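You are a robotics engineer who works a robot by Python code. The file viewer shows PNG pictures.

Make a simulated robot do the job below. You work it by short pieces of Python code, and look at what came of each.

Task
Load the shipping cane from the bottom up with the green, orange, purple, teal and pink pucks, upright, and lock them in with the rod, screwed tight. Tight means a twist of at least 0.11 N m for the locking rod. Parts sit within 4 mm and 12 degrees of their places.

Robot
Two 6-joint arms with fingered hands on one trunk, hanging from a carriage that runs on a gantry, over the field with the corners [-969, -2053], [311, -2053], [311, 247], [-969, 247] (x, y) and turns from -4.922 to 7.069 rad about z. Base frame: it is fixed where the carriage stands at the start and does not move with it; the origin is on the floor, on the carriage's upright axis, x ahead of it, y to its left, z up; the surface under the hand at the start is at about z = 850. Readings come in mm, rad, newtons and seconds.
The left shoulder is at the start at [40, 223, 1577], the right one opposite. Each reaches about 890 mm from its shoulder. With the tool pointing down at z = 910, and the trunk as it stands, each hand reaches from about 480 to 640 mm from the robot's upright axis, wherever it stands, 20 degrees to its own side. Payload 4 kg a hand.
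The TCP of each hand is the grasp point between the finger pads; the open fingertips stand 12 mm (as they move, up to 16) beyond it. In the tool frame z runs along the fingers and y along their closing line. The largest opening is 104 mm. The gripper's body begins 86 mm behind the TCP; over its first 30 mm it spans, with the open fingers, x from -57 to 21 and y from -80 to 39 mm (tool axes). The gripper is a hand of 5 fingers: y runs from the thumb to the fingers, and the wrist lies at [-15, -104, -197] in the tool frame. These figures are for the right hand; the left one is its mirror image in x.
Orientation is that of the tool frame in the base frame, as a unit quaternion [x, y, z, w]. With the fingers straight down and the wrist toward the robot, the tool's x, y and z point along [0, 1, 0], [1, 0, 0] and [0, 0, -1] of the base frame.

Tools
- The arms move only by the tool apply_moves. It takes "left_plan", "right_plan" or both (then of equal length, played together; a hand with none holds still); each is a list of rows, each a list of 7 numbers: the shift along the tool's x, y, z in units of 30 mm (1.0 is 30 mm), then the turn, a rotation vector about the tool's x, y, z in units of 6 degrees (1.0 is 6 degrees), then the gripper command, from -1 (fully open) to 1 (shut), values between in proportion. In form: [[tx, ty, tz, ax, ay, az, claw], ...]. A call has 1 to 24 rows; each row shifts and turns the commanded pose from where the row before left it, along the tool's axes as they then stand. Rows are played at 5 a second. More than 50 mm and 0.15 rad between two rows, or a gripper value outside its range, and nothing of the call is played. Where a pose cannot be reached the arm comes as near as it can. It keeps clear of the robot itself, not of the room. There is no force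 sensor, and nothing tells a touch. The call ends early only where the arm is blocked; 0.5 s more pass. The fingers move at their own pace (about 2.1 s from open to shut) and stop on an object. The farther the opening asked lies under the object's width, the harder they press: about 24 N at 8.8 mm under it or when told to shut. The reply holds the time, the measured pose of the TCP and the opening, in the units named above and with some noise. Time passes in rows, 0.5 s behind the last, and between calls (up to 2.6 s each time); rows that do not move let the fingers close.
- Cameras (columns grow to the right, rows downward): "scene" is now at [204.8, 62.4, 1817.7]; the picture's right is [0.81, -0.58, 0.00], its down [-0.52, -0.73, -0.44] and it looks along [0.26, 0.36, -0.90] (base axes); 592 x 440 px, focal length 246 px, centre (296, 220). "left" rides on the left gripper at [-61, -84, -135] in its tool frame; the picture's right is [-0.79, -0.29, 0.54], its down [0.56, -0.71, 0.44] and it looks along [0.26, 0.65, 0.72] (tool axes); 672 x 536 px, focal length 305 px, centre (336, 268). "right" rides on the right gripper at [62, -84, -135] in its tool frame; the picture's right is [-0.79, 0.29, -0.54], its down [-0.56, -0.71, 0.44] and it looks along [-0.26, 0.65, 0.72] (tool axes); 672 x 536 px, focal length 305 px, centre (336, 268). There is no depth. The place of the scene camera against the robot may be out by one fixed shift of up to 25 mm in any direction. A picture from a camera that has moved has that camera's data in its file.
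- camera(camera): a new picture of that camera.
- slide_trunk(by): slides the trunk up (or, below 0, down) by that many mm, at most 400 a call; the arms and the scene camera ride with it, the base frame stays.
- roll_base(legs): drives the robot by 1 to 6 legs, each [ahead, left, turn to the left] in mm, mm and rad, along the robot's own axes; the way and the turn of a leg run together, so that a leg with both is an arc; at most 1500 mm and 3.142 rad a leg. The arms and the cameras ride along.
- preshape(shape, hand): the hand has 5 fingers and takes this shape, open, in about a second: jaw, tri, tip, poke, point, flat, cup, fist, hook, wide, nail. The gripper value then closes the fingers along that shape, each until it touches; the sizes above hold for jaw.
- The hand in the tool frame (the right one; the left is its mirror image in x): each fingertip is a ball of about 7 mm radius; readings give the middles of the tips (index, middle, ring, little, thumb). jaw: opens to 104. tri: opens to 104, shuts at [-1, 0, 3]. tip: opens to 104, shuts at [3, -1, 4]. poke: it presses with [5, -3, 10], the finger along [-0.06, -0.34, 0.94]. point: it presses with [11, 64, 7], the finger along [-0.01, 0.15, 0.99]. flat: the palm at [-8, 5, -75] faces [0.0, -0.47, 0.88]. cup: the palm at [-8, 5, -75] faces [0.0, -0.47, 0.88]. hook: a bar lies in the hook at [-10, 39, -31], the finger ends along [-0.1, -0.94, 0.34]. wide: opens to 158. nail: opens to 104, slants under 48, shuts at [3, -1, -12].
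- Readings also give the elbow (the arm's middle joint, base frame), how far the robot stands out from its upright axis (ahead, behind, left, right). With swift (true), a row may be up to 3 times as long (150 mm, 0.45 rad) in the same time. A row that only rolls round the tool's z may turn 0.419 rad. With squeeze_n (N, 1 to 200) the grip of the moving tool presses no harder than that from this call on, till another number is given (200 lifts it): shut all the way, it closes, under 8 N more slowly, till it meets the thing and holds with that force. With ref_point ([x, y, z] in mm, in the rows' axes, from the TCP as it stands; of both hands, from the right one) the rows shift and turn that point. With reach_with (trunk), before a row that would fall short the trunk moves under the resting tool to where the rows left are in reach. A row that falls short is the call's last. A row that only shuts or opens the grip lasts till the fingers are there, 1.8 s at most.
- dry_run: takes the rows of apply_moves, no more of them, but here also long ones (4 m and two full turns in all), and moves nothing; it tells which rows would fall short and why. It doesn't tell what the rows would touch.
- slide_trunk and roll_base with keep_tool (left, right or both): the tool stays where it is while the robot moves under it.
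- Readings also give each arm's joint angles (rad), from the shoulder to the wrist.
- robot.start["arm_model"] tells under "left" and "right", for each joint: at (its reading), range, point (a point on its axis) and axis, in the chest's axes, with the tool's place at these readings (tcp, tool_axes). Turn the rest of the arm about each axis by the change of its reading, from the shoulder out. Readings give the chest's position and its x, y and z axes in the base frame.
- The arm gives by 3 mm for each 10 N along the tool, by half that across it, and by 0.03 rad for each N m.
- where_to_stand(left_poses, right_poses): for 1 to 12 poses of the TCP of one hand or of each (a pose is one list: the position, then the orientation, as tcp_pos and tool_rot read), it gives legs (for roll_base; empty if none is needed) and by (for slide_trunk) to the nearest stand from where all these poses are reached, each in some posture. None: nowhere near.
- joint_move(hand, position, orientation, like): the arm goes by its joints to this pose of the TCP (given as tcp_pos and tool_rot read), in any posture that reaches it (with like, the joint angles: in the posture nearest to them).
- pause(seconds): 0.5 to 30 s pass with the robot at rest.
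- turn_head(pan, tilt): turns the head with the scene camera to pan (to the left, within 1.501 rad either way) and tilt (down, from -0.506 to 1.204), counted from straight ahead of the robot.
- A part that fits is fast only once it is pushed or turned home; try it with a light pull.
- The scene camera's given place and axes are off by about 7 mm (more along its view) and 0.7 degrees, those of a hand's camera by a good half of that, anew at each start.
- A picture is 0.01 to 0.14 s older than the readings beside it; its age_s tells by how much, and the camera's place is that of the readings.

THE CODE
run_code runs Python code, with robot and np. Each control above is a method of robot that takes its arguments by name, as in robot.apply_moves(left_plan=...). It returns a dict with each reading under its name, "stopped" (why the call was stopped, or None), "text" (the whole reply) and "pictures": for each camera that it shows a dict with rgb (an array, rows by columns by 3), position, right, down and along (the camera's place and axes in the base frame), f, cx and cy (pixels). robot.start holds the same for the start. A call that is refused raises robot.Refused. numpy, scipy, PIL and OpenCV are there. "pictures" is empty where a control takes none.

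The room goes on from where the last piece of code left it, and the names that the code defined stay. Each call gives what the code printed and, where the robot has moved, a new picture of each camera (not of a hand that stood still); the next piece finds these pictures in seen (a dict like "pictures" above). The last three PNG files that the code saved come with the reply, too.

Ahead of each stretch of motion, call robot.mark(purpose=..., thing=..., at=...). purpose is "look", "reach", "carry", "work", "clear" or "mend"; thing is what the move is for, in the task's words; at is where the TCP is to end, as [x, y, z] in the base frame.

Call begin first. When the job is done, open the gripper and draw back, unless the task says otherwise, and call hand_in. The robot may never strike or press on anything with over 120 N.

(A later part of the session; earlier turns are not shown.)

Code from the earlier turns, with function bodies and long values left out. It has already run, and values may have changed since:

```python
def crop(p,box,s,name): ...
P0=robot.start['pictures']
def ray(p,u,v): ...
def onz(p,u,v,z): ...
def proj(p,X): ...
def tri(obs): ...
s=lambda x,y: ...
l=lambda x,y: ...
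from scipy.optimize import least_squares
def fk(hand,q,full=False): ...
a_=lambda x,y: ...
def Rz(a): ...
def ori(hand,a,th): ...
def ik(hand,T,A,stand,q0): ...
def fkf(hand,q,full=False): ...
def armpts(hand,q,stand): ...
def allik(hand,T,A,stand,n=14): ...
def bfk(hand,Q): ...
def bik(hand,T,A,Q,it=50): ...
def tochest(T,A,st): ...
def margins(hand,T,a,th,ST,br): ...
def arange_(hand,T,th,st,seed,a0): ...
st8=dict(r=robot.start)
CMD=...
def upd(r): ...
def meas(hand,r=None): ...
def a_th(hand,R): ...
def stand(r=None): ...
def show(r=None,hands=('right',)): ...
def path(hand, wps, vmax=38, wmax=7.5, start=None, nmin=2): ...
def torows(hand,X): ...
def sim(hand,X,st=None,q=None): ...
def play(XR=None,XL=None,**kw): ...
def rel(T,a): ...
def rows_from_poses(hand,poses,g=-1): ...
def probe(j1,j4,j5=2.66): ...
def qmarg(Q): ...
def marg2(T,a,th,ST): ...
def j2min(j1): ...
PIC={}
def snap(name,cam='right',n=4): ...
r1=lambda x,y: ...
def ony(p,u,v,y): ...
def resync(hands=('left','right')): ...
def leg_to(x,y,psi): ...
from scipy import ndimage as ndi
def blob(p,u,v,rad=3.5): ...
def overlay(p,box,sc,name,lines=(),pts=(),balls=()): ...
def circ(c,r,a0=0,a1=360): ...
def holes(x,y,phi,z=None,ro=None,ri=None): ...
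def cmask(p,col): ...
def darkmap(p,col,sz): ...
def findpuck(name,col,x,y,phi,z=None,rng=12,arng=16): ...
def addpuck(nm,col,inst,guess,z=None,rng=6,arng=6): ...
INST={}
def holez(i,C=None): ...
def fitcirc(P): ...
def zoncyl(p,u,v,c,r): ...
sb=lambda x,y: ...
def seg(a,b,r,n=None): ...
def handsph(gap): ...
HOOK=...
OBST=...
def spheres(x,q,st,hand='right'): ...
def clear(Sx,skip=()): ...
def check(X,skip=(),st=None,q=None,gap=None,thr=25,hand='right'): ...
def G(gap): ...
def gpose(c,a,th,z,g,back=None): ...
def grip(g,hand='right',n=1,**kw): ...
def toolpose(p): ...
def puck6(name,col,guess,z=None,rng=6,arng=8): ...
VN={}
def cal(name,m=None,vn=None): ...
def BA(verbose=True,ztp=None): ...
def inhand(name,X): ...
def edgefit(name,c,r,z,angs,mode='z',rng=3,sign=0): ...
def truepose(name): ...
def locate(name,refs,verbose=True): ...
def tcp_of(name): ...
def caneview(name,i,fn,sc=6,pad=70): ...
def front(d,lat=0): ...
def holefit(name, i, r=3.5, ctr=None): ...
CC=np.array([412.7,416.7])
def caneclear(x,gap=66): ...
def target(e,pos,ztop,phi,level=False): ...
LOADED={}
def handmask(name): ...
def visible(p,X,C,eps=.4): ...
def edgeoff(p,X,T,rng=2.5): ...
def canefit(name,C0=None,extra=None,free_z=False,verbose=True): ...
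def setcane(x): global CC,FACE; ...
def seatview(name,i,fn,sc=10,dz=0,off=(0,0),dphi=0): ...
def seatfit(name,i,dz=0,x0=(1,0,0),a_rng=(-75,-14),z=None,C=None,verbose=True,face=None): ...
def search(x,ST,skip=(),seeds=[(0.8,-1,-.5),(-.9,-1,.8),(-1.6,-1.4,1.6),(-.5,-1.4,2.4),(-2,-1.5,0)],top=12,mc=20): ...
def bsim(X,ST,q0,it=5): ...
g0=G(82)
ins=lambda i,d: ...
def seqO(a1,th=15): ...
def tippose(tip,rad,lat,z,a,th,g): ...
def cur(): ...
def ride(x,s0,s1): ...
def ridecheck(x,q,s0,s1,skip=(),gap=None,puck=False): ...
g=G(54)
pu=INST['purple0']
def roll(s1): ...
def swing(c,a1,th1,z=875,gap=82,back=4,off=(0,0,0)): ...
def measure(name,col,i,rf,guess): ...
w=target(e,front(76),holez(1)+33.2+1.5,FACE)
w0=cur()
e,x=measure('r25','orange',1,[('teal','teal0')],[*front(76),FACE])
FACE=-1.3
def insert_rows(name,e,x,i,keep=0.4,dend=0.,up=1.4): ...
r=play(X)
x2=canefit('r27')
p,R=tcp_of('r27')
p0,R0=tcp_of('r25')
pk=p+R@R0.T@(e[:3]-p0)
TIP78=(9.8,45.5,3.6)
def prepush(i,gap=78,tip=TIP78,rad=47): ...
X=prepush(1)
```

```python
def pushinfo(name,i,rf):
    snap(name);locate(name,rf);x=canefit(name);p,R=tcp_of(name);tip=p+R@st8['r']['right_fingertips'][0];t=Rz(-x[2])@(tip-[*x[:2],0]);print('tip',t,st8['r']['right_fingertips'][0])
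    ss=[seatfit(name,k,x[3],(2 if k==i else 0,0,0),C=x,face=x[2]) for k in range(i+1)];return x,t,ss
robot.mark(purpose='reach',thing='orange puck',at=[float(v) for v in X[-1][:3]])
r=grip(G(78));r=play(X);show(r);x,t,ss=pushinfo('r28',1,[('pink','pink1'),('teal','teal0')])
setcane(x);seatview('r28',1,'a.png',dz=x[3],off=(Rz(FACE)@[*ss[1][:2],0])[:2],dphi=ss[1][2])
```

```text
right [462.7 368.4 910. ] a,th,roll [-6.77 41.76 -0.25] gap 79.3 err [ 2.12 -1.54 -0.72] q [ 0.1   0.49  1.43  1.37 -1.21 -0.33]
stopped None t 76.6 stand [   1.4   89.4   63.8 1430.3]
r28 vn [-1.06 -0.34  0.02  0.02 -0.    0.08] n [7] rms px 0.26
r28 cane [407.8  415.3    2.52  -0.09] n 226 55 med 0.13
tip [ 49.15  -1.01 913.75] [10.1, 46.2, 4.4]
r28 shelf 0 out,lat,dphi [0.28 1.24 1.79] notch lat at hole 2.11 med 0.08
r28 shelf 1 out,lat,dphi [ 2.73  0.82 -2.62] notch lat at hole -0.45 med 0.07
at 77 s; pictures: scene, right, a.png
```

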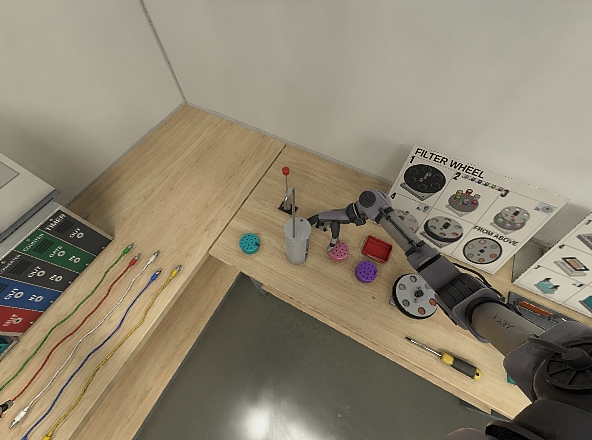

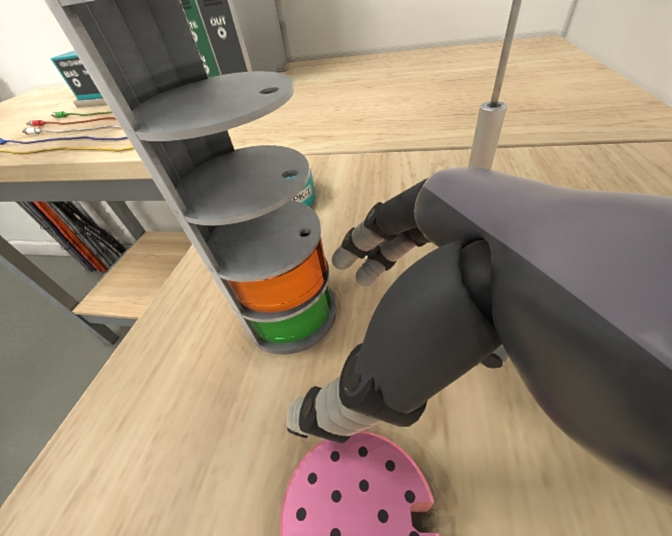

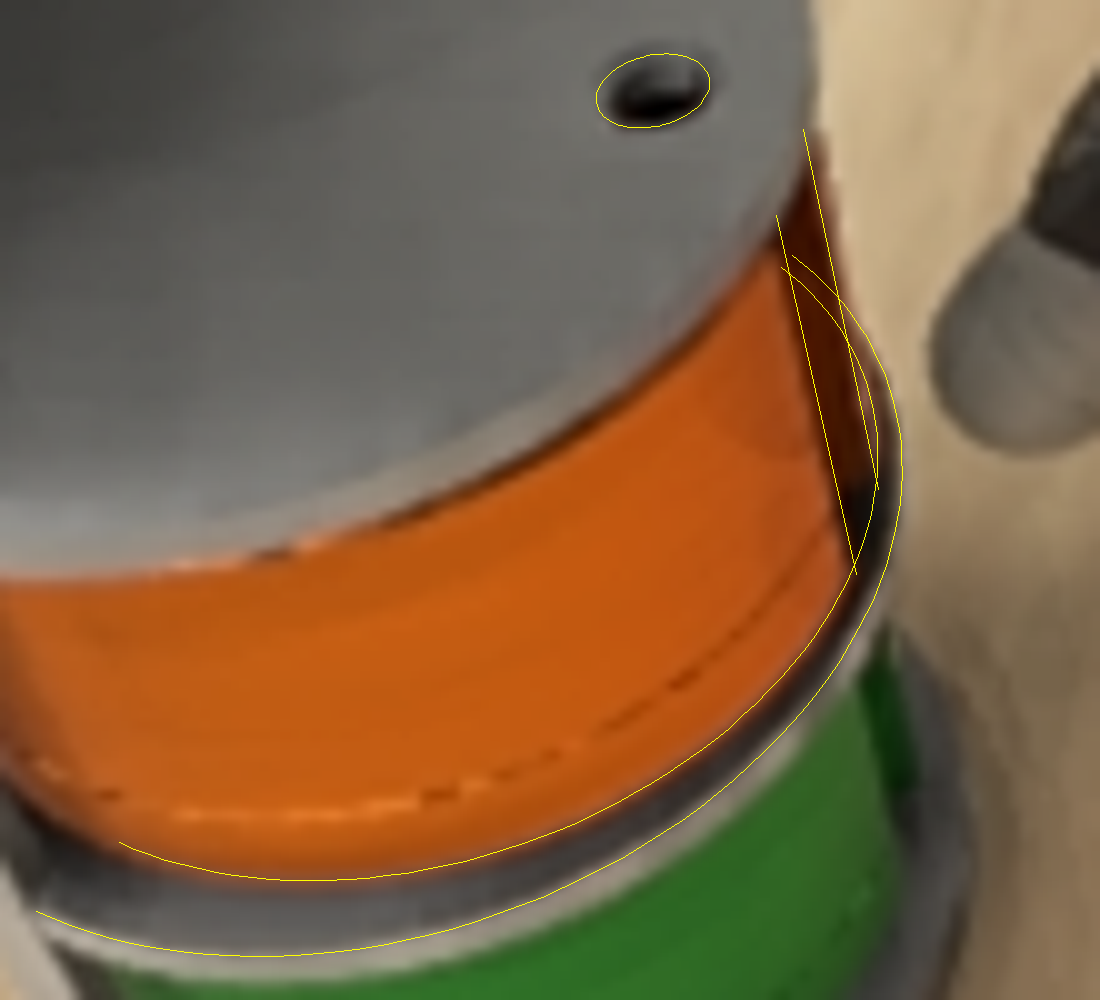

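```python
def push(t,lat,rad=37.8):
    w0=cur();dv=Rz(FACE)@[rad-t[0],lat-t[1],0];lv=Rz(FACE)@[0,lat-t[1],0]
    return np.array([w0+[*((dv-lv)*k+lv),0,0,0] for k in (.5,.85,1)])
X=push(t,-.3);robot.mark(purpose='work',thing='orange puck',at=[float(v) for v in X[-1][:3]])
r=play(X);show(r);snap('r29');locate('r29',[('pink','pink1')]);x=canefit('r29')
p,R=tcp_of('r29');tip=p+R@r['right_fingertips'][0];print(r['right_fingertips'][0],Rz(-x[2])@(tip-[*x[:2],0]))
print(edgefit('r29',x[:2],33,holez(1)+.8+x[3],[-90,-75,-60,-45,-30],'r',rng=2.5))
crop(PIC['r24'],(270,0,370,240),5,'a.png');crop(PIC['r25'],(420,60,490,180),9,'b.png')
def width(name,X,dirv,rng=8):
    p=cal(name);n=np.cross(np.array(X)-p['position'],dirv);n/=np.linalg.norm(n);ds=np.arange(-rng,rng,.05);g=p['rgb'].astype(float);prof=0
    for k in np.arange(-3,3.1,1):
        uv=proj(p,np.array(X)+k*np.array(dirv)+ds[:,None]*n);prof=prof+np.stack([ndi.map_coordinates(g[...,c],[uv[:,1]-.5,uv[:,0]-.5],order=1) for c in range(3)],1)/7
    gr=np.linalg.norm(ndi.gaussian_filter1d(prof,5,axis=0,order=1),axis=1);from scipy.signal import find_peaks
    pk,_=find_peaks(gr,height=gr.max()*.25);return ds[pk],n
for nm in ('r24','r25','r28','r17','r3','r20'):
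    print(nm,[width(nm,[553.5,531,z],[0,0,1])[0] for z in (975,1000,1025)])
```

```text
right [452.3 368.4 911. ] a,th,roll [-6.84 41.53 -0.39] gap 79.3 err [ 3.1  -1.74  0.28] q [ 0.08  0.47  1.47  1.35 -1.2  -0.31]
stopped None t 77.4 stand [   1.4    89.3    63.79 1430.3 ]
r29 vn [-0.02 -0.05  0.33  0.01  0.03  0.04] n [8] rms px 0.08
r29 cane [407.55 415.07   4.73  -0.01] n 221 58 med 0.11
[10.1, 46.2, 4.4] [ 38.38  -2.03 914.5 ]
[31.65 31.8  32.3  32.7  33.2 ]
r24 [array([-0.95,  3.8 ]), array([-0.95,  1.7 ,  3.8 ,  7.25]), array([], dtype=float64)]
r25 [array([-1.3 ,  3.35]), array([-1.3 ,  3.35]), array([-1.35,  3.35])]
r28 [array([-1.1 ,  3.55]), array([-1.15,  3.55]), array([], dtype=float64)]
r17 [array([-1.1 ,  3.65]), array([], dtype=float64), array([], dtype=float64)]
r3 [array([-6.6 , -4.25, -2.9 , -1.95, -0.9 ,  0.35,  2.35,  6.1 ]), array([-7.1 , -5.7 , -3.75, -0.8 ,  0.35]), array([-0.8 ,  3.85])]
r20 [array([-4.1,  0.6]), array([-6.95, -4.45,  0.55,  3.05]), array([], dtype=float64)]
at 77 s; pictures: scene, right, a.png, b.png
```

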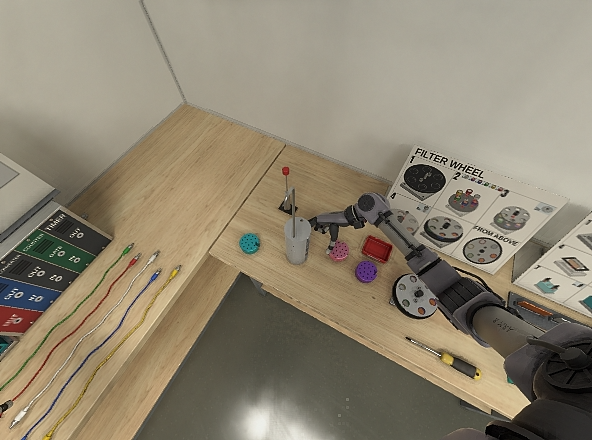

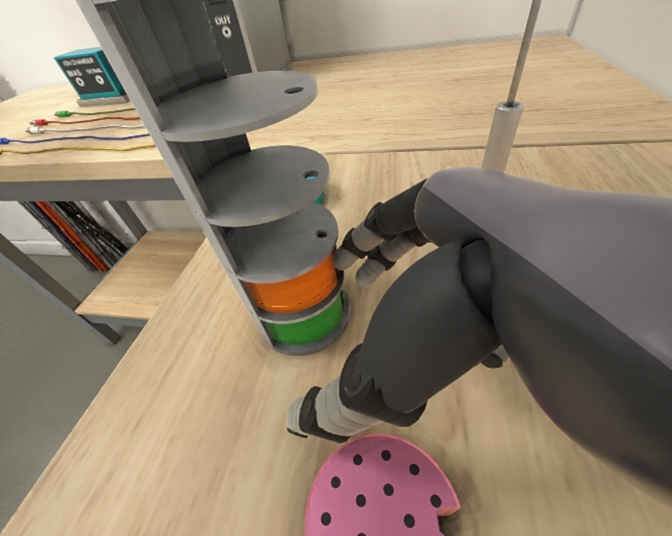

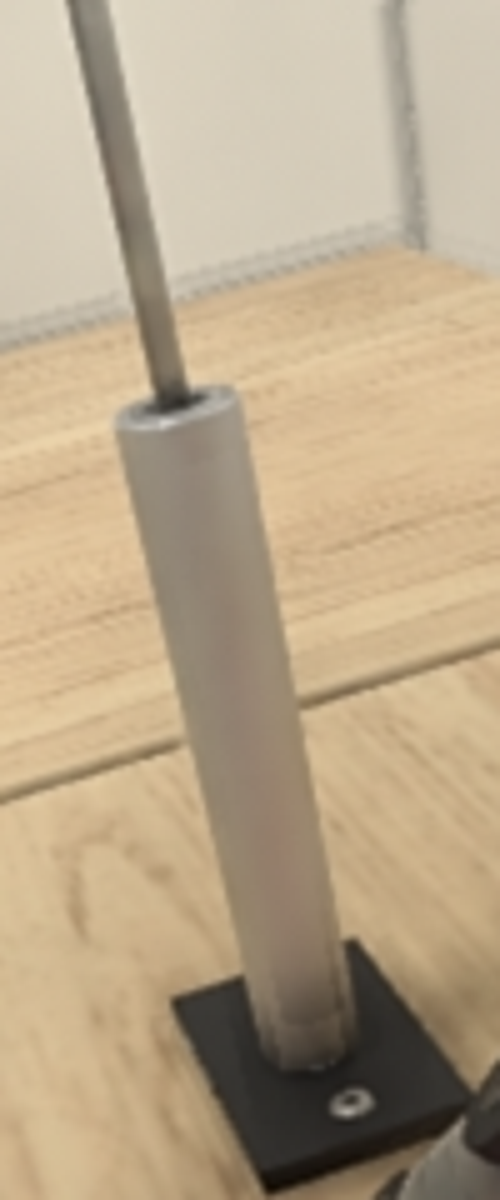

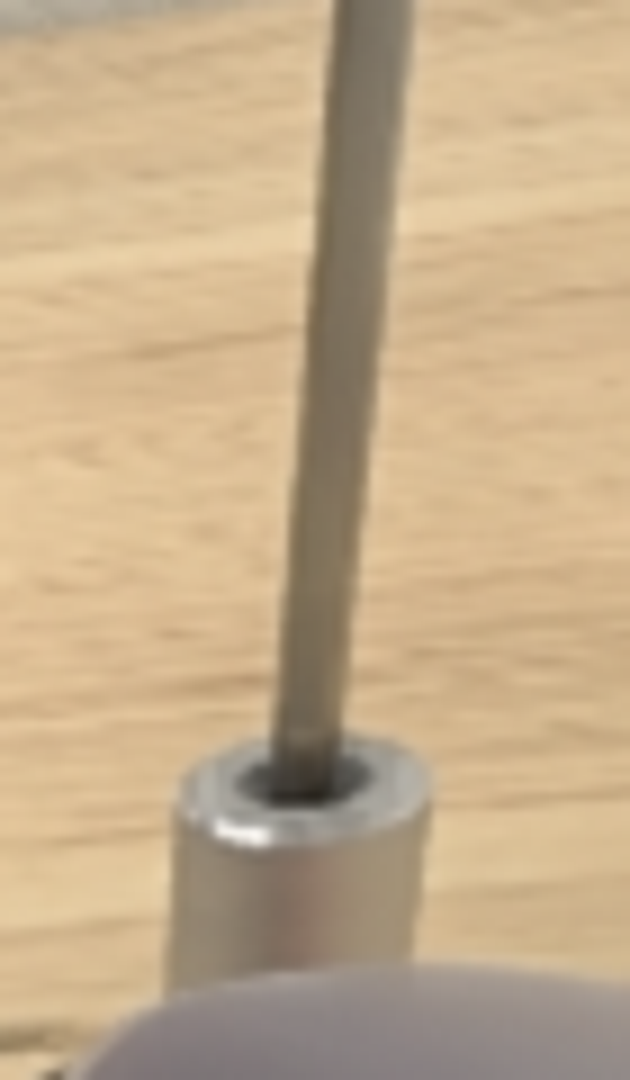

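```python
PIC['s0']=P0['scene'];SO=[('s0',(220+667/6,140+820/6),'purple0'),('s0',(220+391/6,140+756/6),'green0'),('s0',(220+212/6,140+458/6),'teal0'),('s0',(220+552/6,140+501/6),'pink0'),('s0',(220+283/6,140+331/6),'orange0'),('s3',(240+484/5,170+676/5),'green0'),('s3',(240+153/5,170+446/5),'teal0'),('s3',(240+762/5,170+618/5),'purple0'),('s3',(240+156/5,170+288/5),'orange0')]
for nm in ('s0','s3'):
    f=lambda v:np.r_[np.concatenate([proj(cal(nm,np.zeros(6),v),[*INST[i][:2],883.8])-uv for n_,uv,i in SO if n_==nm])/.2,v/[20,20,20,.6,.6,.6]]
    rs=least_squares(f,np.zeros(6));VN[nm]=rs.x;print(nm,rs.x,rs.fun[:-6].std()*.2)
C1=cal('r1');Cs0=cal('s0');Cs3=cal('s3')
print('knob top',tri([(C1,50+761/5,877/5),(Cs0,200+398/2.5,777/2.5),(Cs3,240+1056/5,170+762/5)]))
print('screw',tri([(C1,50+706/5,940/5),(Cs3,240+1031/5,170+797/5)]),tri([(C1,50+828/5,910/5),(Cs3,240+1047/5,170+729/5)]))
print('hook',[tri([(Cs3,240+a[0]/5,170+a[1]/5),(Cs0,220+b[0]/6,140+b[1]/6)])[0] for a,b in [((467,232),(322,245)),((418,332),(257,312)),((409,437),(356,487)),((366,84),(471,186))]])
for z in (915,925): print(z,fitcirc([onz(C1,50+x/5,y/5,z) for x,y in [(573,950),(640,850),(770,829),(900,860),(957,940),(900,1030),(770,1058),(640,1025)]]))
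print('tray',[onz(Cs3,240+x/5,170+y/5,868) for x,y in [(774,428),(735,515),(858,577),(896,488)]])
```

```text
s0 [-0.08 -9.18  2.51  0.9   0.02  0.67] 0.10605303156394451
s3 [ -8.13 -20.27   2.3    0.09   0.23   0.65] 0.07225448816044337
knob top (array([439.46,  29.99, 943.74]), [array([-0.3, -0.1]), array([0.2, 0.2]), array([-0.2, -0.3])])
screw (array([418.99,  28.79, 926.13]), [array([ 0.6, -0.3]), array([-0.1,  0.3])]) (array([460.24,  29.4 , 925.21]), [array([ 0.3, -0.2]), array([-0.1,  0.1])])
hook [array([ 389.24,  417.57, 1290.59]), array([ 352.87,  417.01, 1272.37]), array([ 389.31,  417.03, 1057.89]), array([ 557.44,  533.07, 1088.19])]
915 (array([441.87,  37.5 ,  63.63]), np.float64(2.1969402112497463))
925 (array([438.08,  24.39,  61.82]), np.float64(2.1344682551590513))
tray [array([585.41, 214.84, 868.  ]), array([514.38, 217.09, 868.  ]), array([515.05, 133.19, 868.  ]), array([585.44, 129.24, 868.  ])]
at 77 s; pictures: none, as the robot has not moved
```

```python
OBST['wheel']=(439.6,29.5,67,850,927);OBST['wknob']=(439.6,29.5,11,850,945);OBST.pop('orange',None)
setcane([407.7,415.2,3.]);HOOK[:,:2]+=[-3,-3]
for th in (30,35,38,42):
    w0=cur();X=path('right',[w0+[25,-5,6,0,0,0],[478,290,935,-40,th,g0],[456,190,915,-79,th,g0],gpose(pu,-82,th,874,g0,2.5)]);print(th);q=check(X,thr=30)
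    X2=path('right',[[455,190,905,-79,th,g],[485,300,955,-40,th,g],[*front(79),959,-2,th,g]],start=[*X[-1][:5],g]);check(X2,q=q,skip=['purple'],gap=66)
print(robot.dry_run(right_plan=torows('right',X))['text'][:200])
crop(PIC['r27'],(340,130,410,280),9,'a.png');crop(PIC['r22'],(250,20,340,220),6,'b.png')
```

```text
30
14 rows ikerr 0.0 margin 0.38 at 13 dq 0.21 {'h:cane': (8, 0), 'h:wheel': (-4, 13), 'h:pink': (21, 0), 'h:purple': (-1, 13), 'h:table': (8, 13), 'h:tray': (-6, 13)} qend [-0.72  0.27  1.84 -0.55 -0.49  1.81]
13 rows ikerr 0.0 margin 0.39 at 0 dq 0.22 {'h:wheel': (10, 0), 'h:table': (22, 0), 'h:tray': (8, 0)} qend [ 0.25  0.42  1.49  1.11 -1.33 -0.3 ]
35
14 rows ikerr 0.0 margin 0.37 at 11 dq 0.25 {'h:cane': (7, 0), 'h:wheel': (-12, 13), 'h:wknob': (23, 13), 'h:pink': (21, 0), 'h:purple': (0, 13), 'h:table': (7, 13), 'h:tray': (-7, 13), 'a:wheel': (21, 13), 'a:wknob': (25, 13)} qend [-0.74  0.31  1.78 -0.71 -0.36  2.07]
13 rows ikerr 0.0 margin 0.4 at 0 dq 0.25 {'h:wheel': (1, 0), 'h:table': (22, 0), 'h:tray': (7, 0)} qend [ 0.28  0.44  1.42  1.21 -1.35 -0.31]
38
14 rows ikerr 0.0 margin 0.36 at 11 dq 0.32 {'h:cane': (7, 0), 'h:wheel': (-15, 13), 'h:wknob': (16, 13), 'h:pink': (21, 0), 'h:purple': (0, 13), 'h:table': (7, 13), 'h:tray': (-7, 13), 'a:wheel': (7, 13), 'a:wknob': (18, 13)} qend [-0.75  0.35  1.72 -0.92 -0.29  2.36]
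13 rows ikerr 0.0 margin 0.38 at 1 dq 0.34 {'h:wheel': (-4, 0), 'h:wknob': (24, 0), 'h:table': (22, 0), 'h:tray': (7, 0), 'a:wheel': (20, 0)} qend [ 0.3   0.45  1.37  1.26 -1.36 -0.32]
42
14 rows ikerr 0.0 margin 0.07 at 13 dq 0.5 {'h:cane': (7, 0), 'h:wheel': (-21, 13), 'h:wknob': (7, 13), 'h:pink': (21, 0), 'h:purple': (0, 12), 'h:table': (6, 13), 'h:tray': (-8, 13), 'a:wheel': (-10, 13), 'a:wknob': (8, 13)} qend [-0.76  0.44  1.64 -1.36 -0.23  2.93]
13 rows ikerr 0.0 margin 0.24 at 0 dq 0.58 {'h:wheel': (-10, 0), 'h:wknob': (17, 0), 'h:table': (20, 0), 'h:tray': (7, 0), 'a:wheel': (1, 0), 'a:wknob': (19, 0)} qend [ 0.33  0.45  1.29  1.33 -1.38 -0.34]
every row is in reach
right fingertips at the last pose, as now bent (base frame): [[500.0, 195.0, 879.0], [502.0, 180.0, 866.0], [457.0, 121.0, 900.0], [457.0, 105.0, 894.0], [408.0, 173.0, 873.0]]
at 77 s; pictures: scene, a.png, b.png
```

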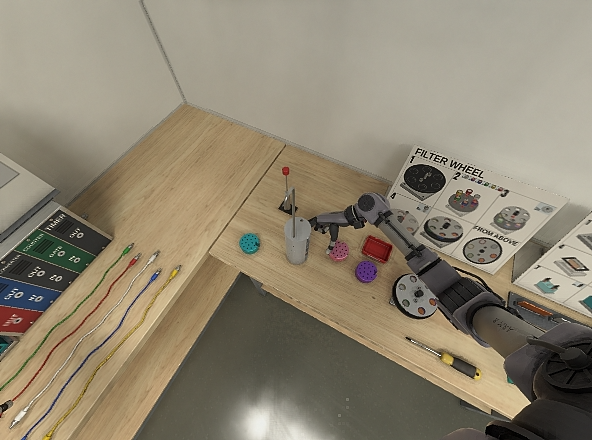

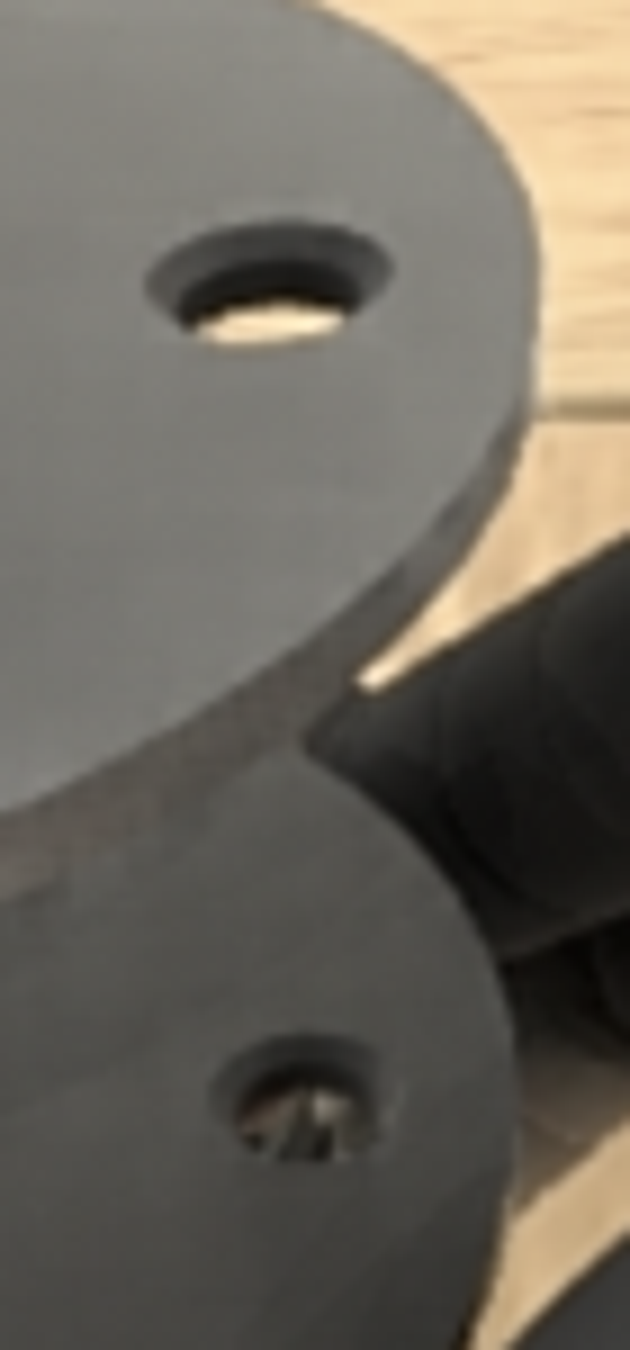

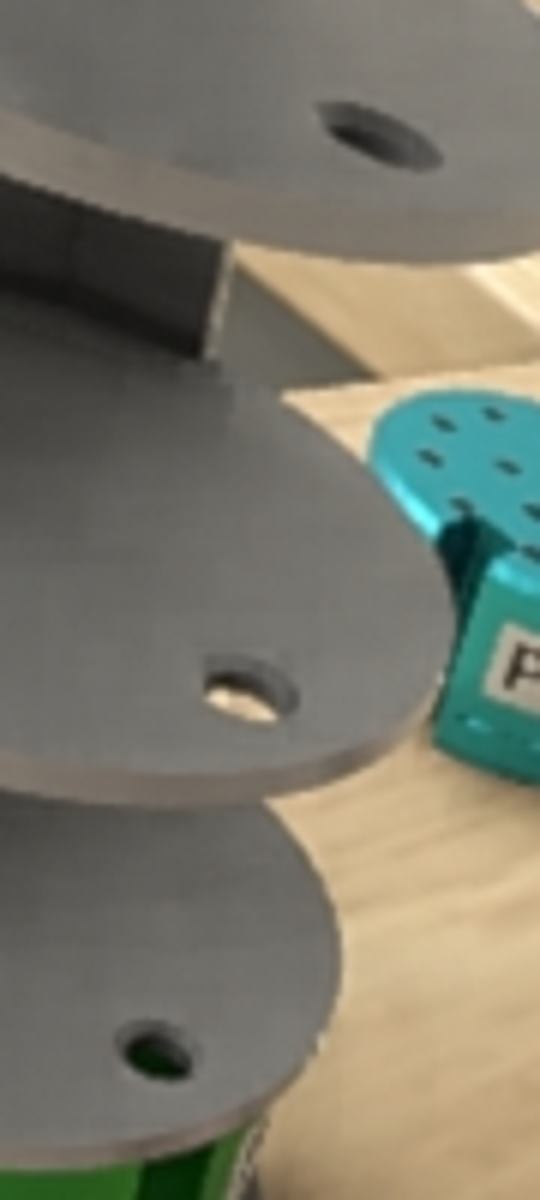

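```python
print([tri([(C1,50+a[0]/5,a[1]/5),(Cs3,240+b[0]/5,170+b[1]/5),(Cs0,220+c_[0]/6,140+c_[1]/6)])[0] for a,b,c_ in [((791,744),(735,515),(702,735)),((921,716),(774,428),(777,668)),((1013,808),(896,488),(865,765))]])
_clear=clear
def clear(Sx,skip=()):
    out=_clear(Sx,skip);P,r=Sx[:,:3],Sx[:,3];out['tray']=(np.linalg.norm(P-np.clip(P,[513,129,850],[587,218,869]),axis=1)-r).min();return out
for th in (20,24,27):
  for a in (-75,-85,-95):
    xg=np.array(gpose(pu,a,th,875,G(76),2.5))+[*(Rz(a)@[0,-1.5,0]),0,0,0];H=handsph(76);Sx=np.c_[H[:,:3]@ori('right',a,th).T+xg[:3],H[:,3]];cl=clear(Sx)
    ai=a-pu[2]+FACE
    print(th,a,round(cl['wheel']),round(cl['tray']),round(cl['purple']),[(D,caneclear(np.array(gpose(front(D),ai,th,holez(2)+24.5+1.4,0,2.5)))[0]) for D in (20,24,28)])
```

```text
[array([514.36, 215.67, 871.28]), array([580.97, 217.38, 874.41]), array([581.93, 132.89, 875.45])]
20 -75 16 3 1 [(20, (-3.0, [4.0, 12.0, -86.0, 16.0])), (24, (0.6, [4.0, 12.0, -86.0, 16.0])), (28, (4.2, [10.0, 43.0, -2.0, 8.0]))]
20 -85 11 4 1 [(20, (-2.8, [4.0, 1.0, -93.0, 16.0])), (24, (1.2, [4.0, 1.0, -93.0, 16.0])), (28, (5.1, [4.0, 12.0, -86.0, 16.0]))]
20 -95 7 6 1 [(20, (-3.2, [4.0, 1.0, -93.0, 16.0])), (24, (0.8, [4.0, 1.0, -93.0, 16.0])), (28, (2.0, [0.0, -42.0, -4.0, 8.0]))]
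24 -75 9 3 0 [(20, (1.5, [10.0, 43.0, -2.0, 8.0])), (24, (2.6, [10.0, 43.0, -2.0, 8.0])), (28, (4.1, [10.0, 43.0, -2.0, 8.0]))]
24 -85 5 4 0 [(20, (2.7, [0.0, -42.0, -4.0, 8.0])), (24, (4.1, [0.0, -42.0, -4.0, 8.0])), (28, (5.8, [0.0, -42.0, -4.0, 8.0]))]
24 -95 1 6 0 [(20, (0.3, [0.0, -44.0, -10.0, 8.0])), (24, (1.1, [0.0, -42.0, -4.0, 8.0])), (28, (2.2, [0.0, -42.0, -4.0, 8.0]))]
27 -75 5 2 0 [(20, (1.3, [10.0, 43.0, -2.0, 8.0])), (24, (2.5, [10.0, 43.0, -2.0, 8.0])), (28, (3.7, [9.0, 40.0, 3.0, 8.0]))]
27 -85 0 3 -1 [(20, (2.8, [0.0, -42.0, -4.0, 8.0])), (24, (4.3, [0.0, -42.0, -4.0, 8.0])), (28, (6.0, [0.0, -42.0, -4.0, 8.0]))]
27 -95 -4 5 -1 [(20, (0.5, [0.0, -42.0, -4.0, 8.0])), (24, (1.3, [0.0, -42.0, -4.0, 8.0])), (28, (2.4, [0.0, -42.0, -4.0, 8.0]))]
at 77 s; pictures: none, as the robot has not moved
```

```python
w0=cur();xg=np.array(gpose(pu,-84,21,875,G(76),2.5))+[*(Rz(-84)@[0,-1.5,0]),0,0,0];xa=xg+[0,0,33,0,0,0]
X=path('right',[w0+[22,-4,5,0,0,0],[480,290,932,-40,32,G(78)],xa+[2,6,8,2,0,0],xa]);check(X)
t=robot.dry_run(right_plan=torows('right',X))['text'];print(t[:100])
robot.mark(purpose='reach',thing='purple puck',at=[float(v) for v in xg[:3]])
if t.startswith('every'):
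    r=play(X);show(r);snap('r30');locate('r30',[('purple','purple0'),('pink','pink1')]);p,R=tcp_of('r30');print(p,np.array(a_th('right',R)),xa,r['right_fingertips'])
```

```text
13 rows ikerr 0.0 margin 0.32 at 12 dq 0.26 {'h:cane': (8, 0), 'h:wheel': (22, 12), 'h:pink': (21, 0), 'h:purple': (13, 12)} qend [-0.7   0.21  2.04 -0.43 -0.82  1.53]
every row is in reach
right fingertips at the last pose, as now bent (base frame): [[499.0, 194.0, 9
right [453.3 178.2 909.2] a,th,roll [-83.91  20.63   0.04] gap 77.4 err [ 1.13 -1.49  1.2 ] q [-0.7   0.22  2.05 -0.42 -0.83  1.52]
stopped None t 80.4 stand [   1.4   89.4   63.8 1430.3]
r30 vn [ 0.47 -1.22 -0.11  0.03  0.01 -0.01] n [13, 14] rms px 0.15
[453.62 177.2  909.97] [-83.86  20.83  -0.03] [452.17 179.69 908.   -84.    21.    -0.46] [[9.9, 45.7, 4.3], [-9.9, 44.9, 4.2], [-26.1, -7.1, -55.9], [-41.7, -8.4, -62.2], [-0.1, -46.6, 3.2]]
at 80 s; pictures: scene, right
```

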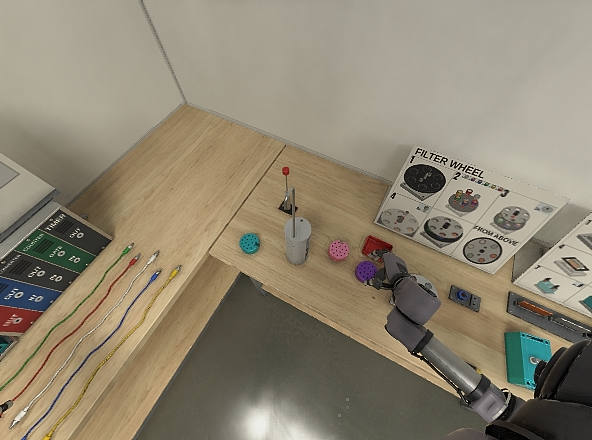

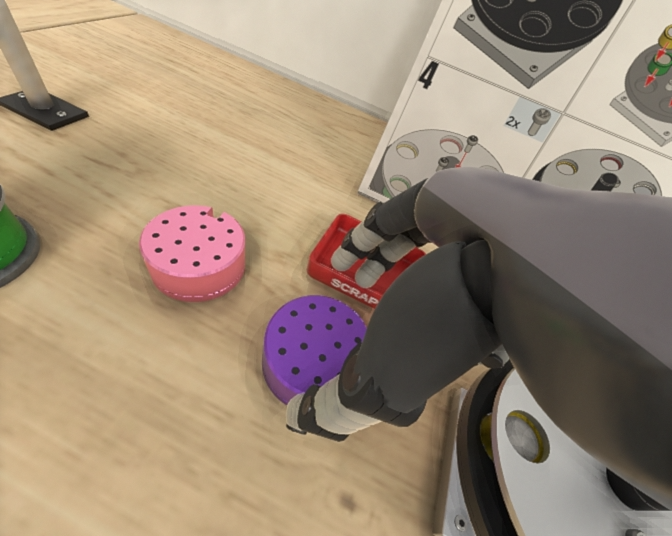

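```python
def rebase(name):
    p,R=tcp_of(name);CMD['right']=[p,R,CMD['right'][2]]
rebase('r30');X=np.array([xg+[0,0,dz,0,0,0] for dz in (26,12,3,0)])
r=play(X);show(r);snap('r31');locate('r31',[('pink','pink1')]);print(tcp_of('r31')[0],puck6('r31','purple',pu))
r=grip(G(54));show(r);print(r['right_fingertips']);snap('r32');locate('r32',[('pink','pink1')]);e=puck6('r32','purple',pu)[0];print(tcp_of('r32')[0],e)
```

```text
right [453.8 179.6 876.3] a,th,roll [-83.93  20.7    0.12] gap 77.4 err [ 1.63 -0.09  1.3 ] q [-0.66  0.18  1.92 -0.47 -0.73  1.55]
stopped None t 81.5 stand [   1.4   89.2   63.8 1430.3]
r31 vn [-0.28  0.33 -0.   -0.06 -0.02  0.01] n [14] rms px 0.03
[453.48 178.96 875.38] (array([453.25, 182.21, 883.99, -76.83,  -0.07,   0.11]), 13, np.float64(0.04))
right [453.6 179.8 876.5] a,th,roll [-83.9   20.71  -0.04] gap 58.3 err [1.43 0.11 1.5 ] q [-0.66  0.18  1.92 -0.47 -0.73  1.55]
stopped None t 82.8 stand [   1.4   89.4   63.8 1430.3]
[[8.4, 37.1, 3.2], [-9.9, 36.3, 4.3], [-26.6, -7.4, -59.9], [-41.3, -8.8, -65.7], [0.4, -37.7, 2.9]]
r32 vn [-0.34  0.49  0.02 -0.03 -0.01 -0.01] n [14] rms px 0.04
[453.33 179.22 875.48] [452.46 181.88 884.07 -76.49   0.07  -0.19]
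at 83 s; pictures: scene, right
```

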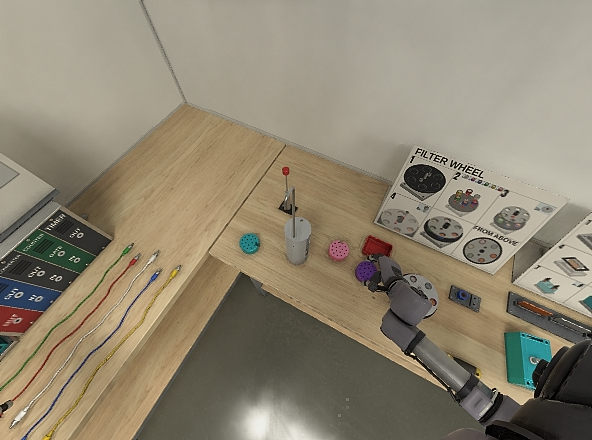

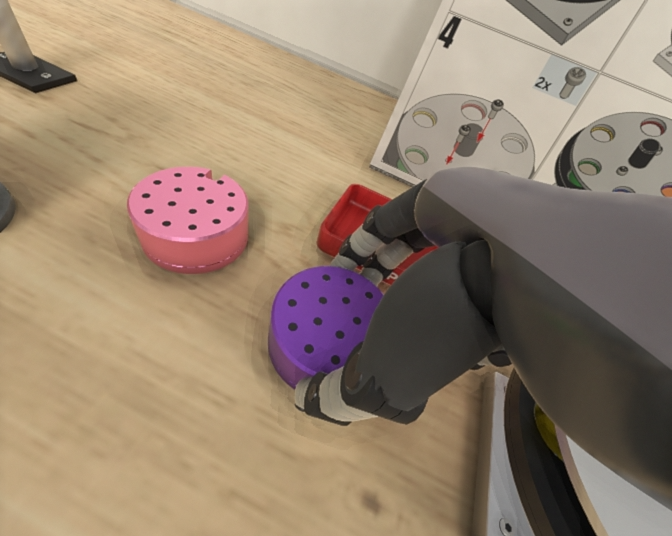

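```python
OBST.pop('purple')
w=target(e,front(76),holez(2)+33.2+1.5,FACE);w0=cur()
X=path('right',[w0+[0,5,32,2,0,0],[490,300,950,-42,w0[4],w0[5]],[w[0]+8,w[1]-25,w[2],-12,w[4],w[5]],w]);check(X,gap=66)
robot.mark(purpose='carry',thing='purple puck',at=[float(v) for v in target(e,front(26),holez(2)+33.2,FACE)[:3]])
r=play(X);show(r);e,x=measure('r33','purple',2,[('teal','teal0'),('pink','pink1')],[*front(76),FACE])
```

```text
13 rows ikerr 0.0 margin 0.31 at 0 dq 0.18 {'h:wheel': (22, 0), 'h:tray': (17, 0)} qend [ 0.18  0.38  1.64  0.9  -1.3  -0.24]
right [485.7 419.8 959.2] a,th,roll [-4.5  20.86 -0.25] gap 58.8 err [ 0.01  1.31 -1.09] q [ 0.19  0.36  1.63  0.88 -1.3  -0.24]
stopped None t 85.9 stand [   1.3    89.3    63.79 1430.3 ]
r33 vn [0. 0. 0. 0. 0. 0.] n [] rms px None
r33 cane [408.4  414.24   5.05  -0.63] n 174 50 med 0.17
puck [482.37 419.39 967.01   2.41  -0.32   1.06] 11 0.05 rel out,lat,up [74.14 -1.38 -0.23] dphi -2.64 tcp [485.21 420.08 958.83] [-4.57 20.77 -0.17]
at 86 s; pictures: scene, right
```

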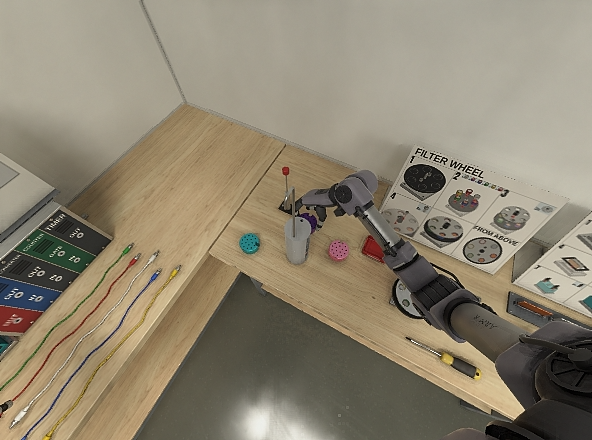

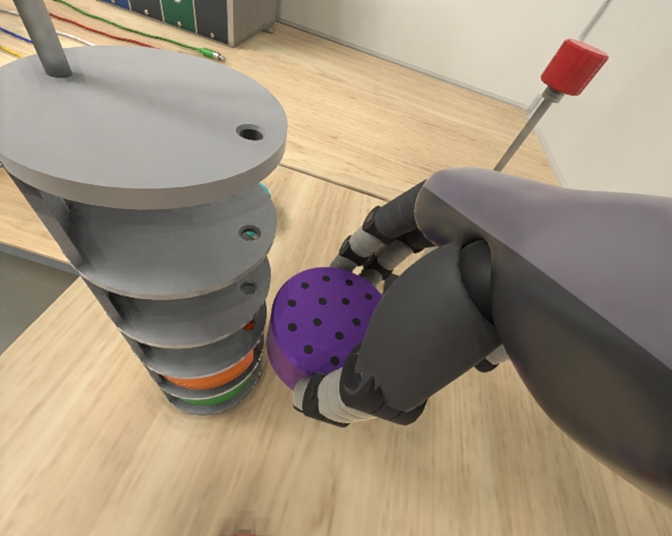

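```python
def ringfit(name,c0,z,r0,rng=2.0):
    p=cal(name);t=np.radians(np.arange(0,360,10));u=np.c_[np.cos(t),np.sin(t),0*t];tg=np.c_[-np.sin(t),np.cos(t),0*t];x=np.array([*c0[:2],r0])
    W=lambda x:u*x[2]+[x[0],x[1],z]
    for it in range(3):
        q,n,sg=edgeoff(p,W(x),tg,rng if it==0 else 1.2);w=np.clip(sg/8,0,1)*(sg>1.5)
        x=least_squares(lambda y:((proj(p,W(y))-q)*n).sum(1)*w/.3,x,loss='cauchy').x
    return x
C=cal('r33');h5=ringfit('r33',onz(C,249.5,132.5,holez(5)+x[3]),holez(5)+x[3],4.0);h4=ringfit('r33',onz(C,249.5,233,holez(4)+x[3]),holez(4)+x[3],4.0);print(h5,h4)
for h in (h5,h4): print(np.degrees(np.arctan2(*(h[:2]-x[:2])[::-1])),np.linalg.norm(h[:2]-x[:2]))
overlay(C,(200,100,300,320),6,'a.png',lines=[circ([*h5[:2],holez(5)+x[3]],h5[2]),circ([*h4[:2],holez(4)+x[3]],h4[2])]+[circ([*x[:2],z+x[3]],37.4,-100,100) for z in (holez(5),holez(5)-6,holez(4),holez(4)-3,holez(3),holez(3)-3)])
hb=x[:2]+(Rz(4)@[-26.5,0,0])[:2]
overlay(C,(0,20,140,120),8,'b.png',lines=[circ([*hb,holez(5)+x[3]],3.5),circ([*x[:2],holez(5)+x[3]],37.4)])
```

```text
[436.28 415.81   4.21] [436.35 415.86   4.27]
3.227484601129513 27.920035109154156
3.3361652703551807 27.99872717867065
at 86 s; pictures: a.png, b.png
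```

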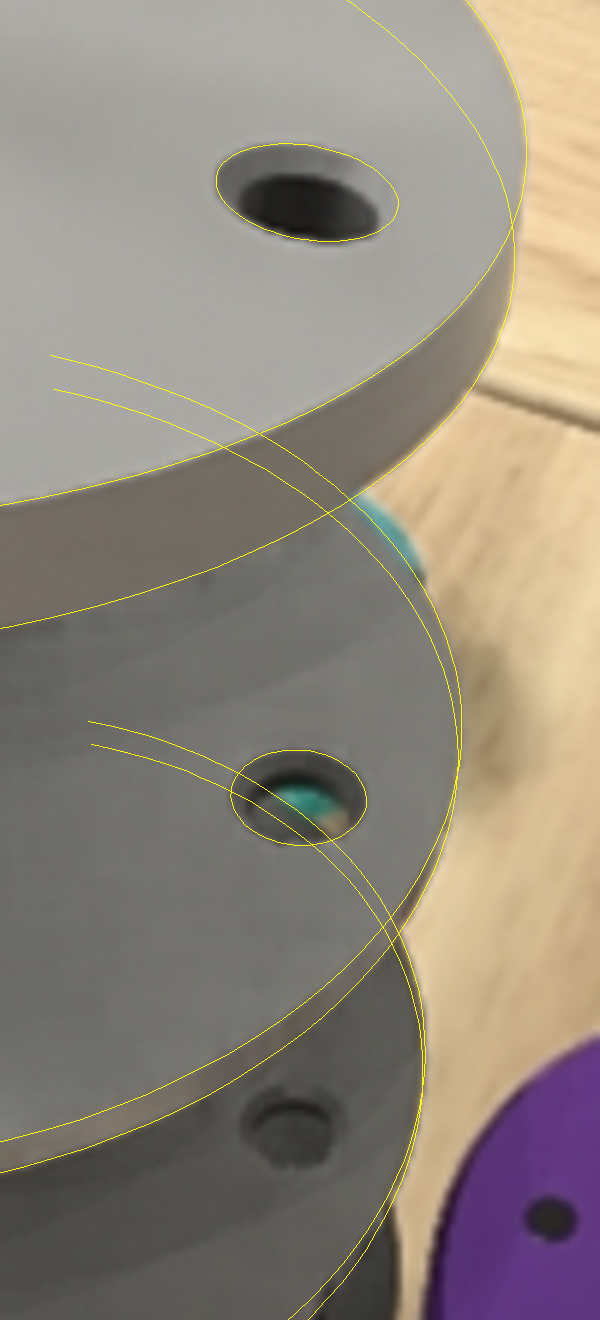

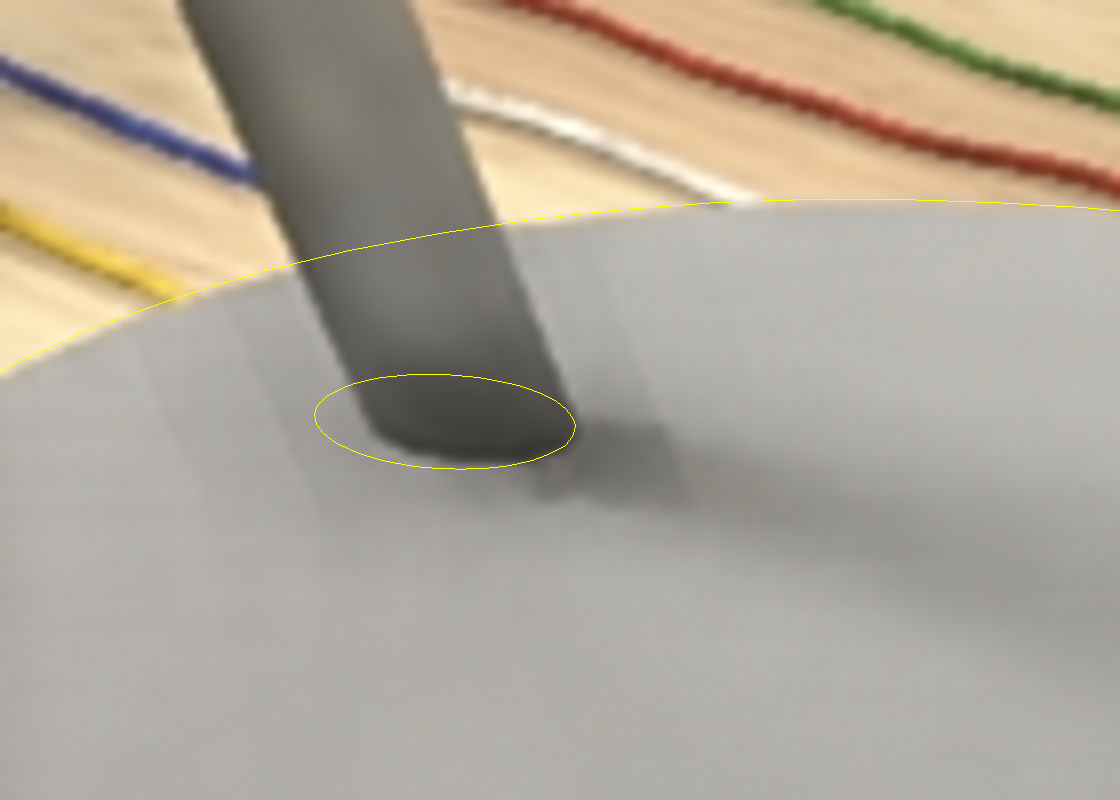

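```python
def canefit(name,C0=None,verbose=True):
    p=cal(name);hm=handmask(name) if name[0]=='r' else np.zeros((536,672),bool);x=np.array([*CC,FACE,0.] if C0 is None else C0,float);o=np.array(p['position'])
    for it in range(4):
        Lp=[];Tg=[];kind=[];t=np.radians(np.arange(0,360,4));u=np.c_[np.cos(t),np.sin(t),0*t];tg=np.c_[-np.sin(t),np.cos(t),0*t];v=(o-[x[0],x[1],0])[:2];near=u[:,:2]@v>37.4+.15*np.linalg.norm(v);far=u[:,:2]@v<37.4-.1*np.linalg.norm(v);fr=np.abs((np.degrees(t)-FACE+180)%360-180)<108
        for i in range(6):
            zt_,zb=holez(i),holez(i)-(6 if i in(0,5) else 3);ab=o[2]>zt_+5
            if not ab and o[2]>zb-5: continue
            for z,m in (((zt_ if ab else zb),far&(fr|(i==5))),((zb if ab else zt_),near&(fr|(i==0)))):
                Lp.append(u[m]*37.4+[0,0,z]);Tg.append(tg[m]);kind+=[0]*m.sum()
            if ab and i not in LOADED and it>0:
                Lp.append(u[::3]*4.25+[0,0,zt_]);Tg.append(tg[::3]);kind+=[1]*len(u[::3])
        Lp=np.concatenate(Lp);Tg=np.concatenate(Tg);kind=np.array(kind)
        W=lambda x:Lp+[x[0],x[1],x[3]]+kind[:,None]*(Rz(x[2])@[28,0,0])
        X=W(x);uv=proj(p,X);ok=(uv[:,0]>6)&(uv[:,0]<666)&(uv[:,1]>6)&(uv[:,1]<530)&((X-o)@p['along']>20);ok[ok]&=~hm[uv[ok,1].astype(int),uv[ok,0].astype(int)];ok&=visible(p,X,x)
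        Lp,Tg,kind=Lp[ok],Tg[ok],kind[ok];q,n,sg=edgeoff(p,W(x),Tg,(5,2,1.2,1.)[it]);w=np.clip(sg/10,0,1)*(sg>2)
        r=least_squares(lambda y:np.r_[((proj(p,W(y))-q)*n).sum(1)*w/.3,y[3]/2,(y[2]-x[2])/10],x,loss='cauchy');x=r.x
    if verbose: print(name,'cane',x,'n',int((w>0).sum()),int(((w>0)&(kind==1)).sum()),'med',np.median(np.abs(r.fun[:-2][w>0])*.3).round(2))
    return x
for n in ('r28','r29'):
    xx=canefit(n);[seatfit(n,k,xx[3],(.5,0,0),C=xx,face=xx[2]) for k in (0,1) if n=='r28']
LOADED.pop(1)
for n in ('r16','r17','r22','r25'):
    xx=canefit(n,[411,416.2,-1.3,0]);seatfit(n,0,xx[3],(.5,1,0),C=xx,face=xx[2])
LOADED[1]='orange'
x=canefit('r33');setcane(x)
def insert_rows(name,e,x,i,keep=0.4,dend=0.,up=1.4):
    p,R=tcp_of(name);CMD['right']=[p,R,CMD['right'][2]]
    e2=e.copy();e2[5]-=keep*np.sign(e2[5])*(abs(e2[5])>keep)
    fr=lambda d:x[:2]+(Rz(FACE)@[d,0,0])[:2];z=holez(i)+x[3]+33.2;d0=np.linalg.norm(e[:2]-x[:2])
    ks=[.13,.36,.62,.84,.96] if dend<15 else [.18,.5,.8,.95]
    ds=[(d0-1,up)]+[(d0-1+(dend-d0+1)*k,up) for k in ks]+[(dend,.2)]
    return np.array([target(e2,fr(d),z+u,FACE,True) for d,u in ds])
X=insert_rows('r33',e,x,2,keep=.3,dend=26.5);print(X);print(caneclear(X[-1]))
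```

```text
r28 cane [407.78 415.29   3.79  -0.08] n 221 49 med 0.1
r28 shelf 0 out,lat,dphi [0.32 1.24 0.56] notch lat at hole 1.52 med 0.09
r28 shelf 1 out,lat,dphi [ 2.72  0.72 -3.59] notch lat at hole -1.02 med 0.08
r29 cane [407.55 415.16   3.83  -0.09] n 241 78 med 0.13
r16 cane [411.2  416.15  -0.11   0.26] n 252 70 med 0.1
r16 shelf 0 out,lat,dphi [ 2.27  0.72 -0.29] notch lat at hole 0.58 med 0.1
r17 cane [411.09 416.24   0.09   0.09] n 240 83 med 0.1
r17 shelf 0 out,lat,dphi [ 2.59  1.   -0.35] notch lat at hole 0.83 med 0.09
r22 cane [410.82 416.32   0.02   0.01] n 242 81 med 0.11
r22 shelf 0 out,lat,dphi [-0.08  0.96  0.57] notch lat at hole 1.24 med 0.06
r25 cane [410.49 416.71  -0.08  -0.73] n 209 60 med 0.13
r25 shelf 0 out,lat,dphi [0.1  0.99 0.12] notch lat at hole 1.05 med 0.09
r33 cane [408.39 414.26   3.47  -0.68] n 220 94 med 0.11
[[484.35 419.45 960.46  -3.52  20.05  -0.04]
 [475.96 418.95 960.46  -3.52  20.05  -0.04]
 [461.06 418.04 960.46  -3.52  20.05  -0.04]
 [447.09 417.2  960.46  -3.52  20.05  -0.04]
 [440.11 416.77 960.46  -3.52  20.05  -0.04]
 [437.78 416.63 959.26  -3.52  20.05  -0.04]]
[(4.3, [4.0, 1.0, -93.0, 16.0]), (4.7, [4.0, 12.0, -86.0, 16.0]), (5.6, [0.0, -42.0, -4.0, 8.0]), (6.2, [0.0, -44.0, -10.0, 8.0])]
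at 86 s; pictures: none, as the robot has not moved
```

```python
FACE=3.6
X=insert_rows('r33',e,x,2,keep=.3,dend=26)
r=play(X);show(r);snap('r34');x2=canefit('r34');p,R=tcp_of('r34');p0,R0=tcp_of('r33');pk=p+R@R0.T@(e[:3]-p0);print('puck rel',Rz(-FACE)@(pk-[*x2[:2],holez(2)+x2[3]+33.2]),np.array(a_th('right',R)),r['right_fingertips'])
```

```text
right [438.2 418.1 960. ] a,th,roll [-3.5  20.4   0.07] gap 58.4 err [0.93 1.43 0.74] q [ 0.11  0.28  1.76  0.78 -1.33 -0.21]
stopped None t 87.4 stand [   1.3   89.3   63.8 1430.3]
r34 cane [408.15 415.41   3.33   0.88] n 121 17 med 0.1
puck rel [26.67 -0.34  0.02] [-3.43 20.41  0.18] [[8.4, 37.1, 3.2], [-9.9, 36.3, 4.3], [-27.4, -4.7, -65.6], [-42.7, -7.0, -69.5], [0.4, -37.7, 2.9]]
at 87 s; pictures: scene, right
```

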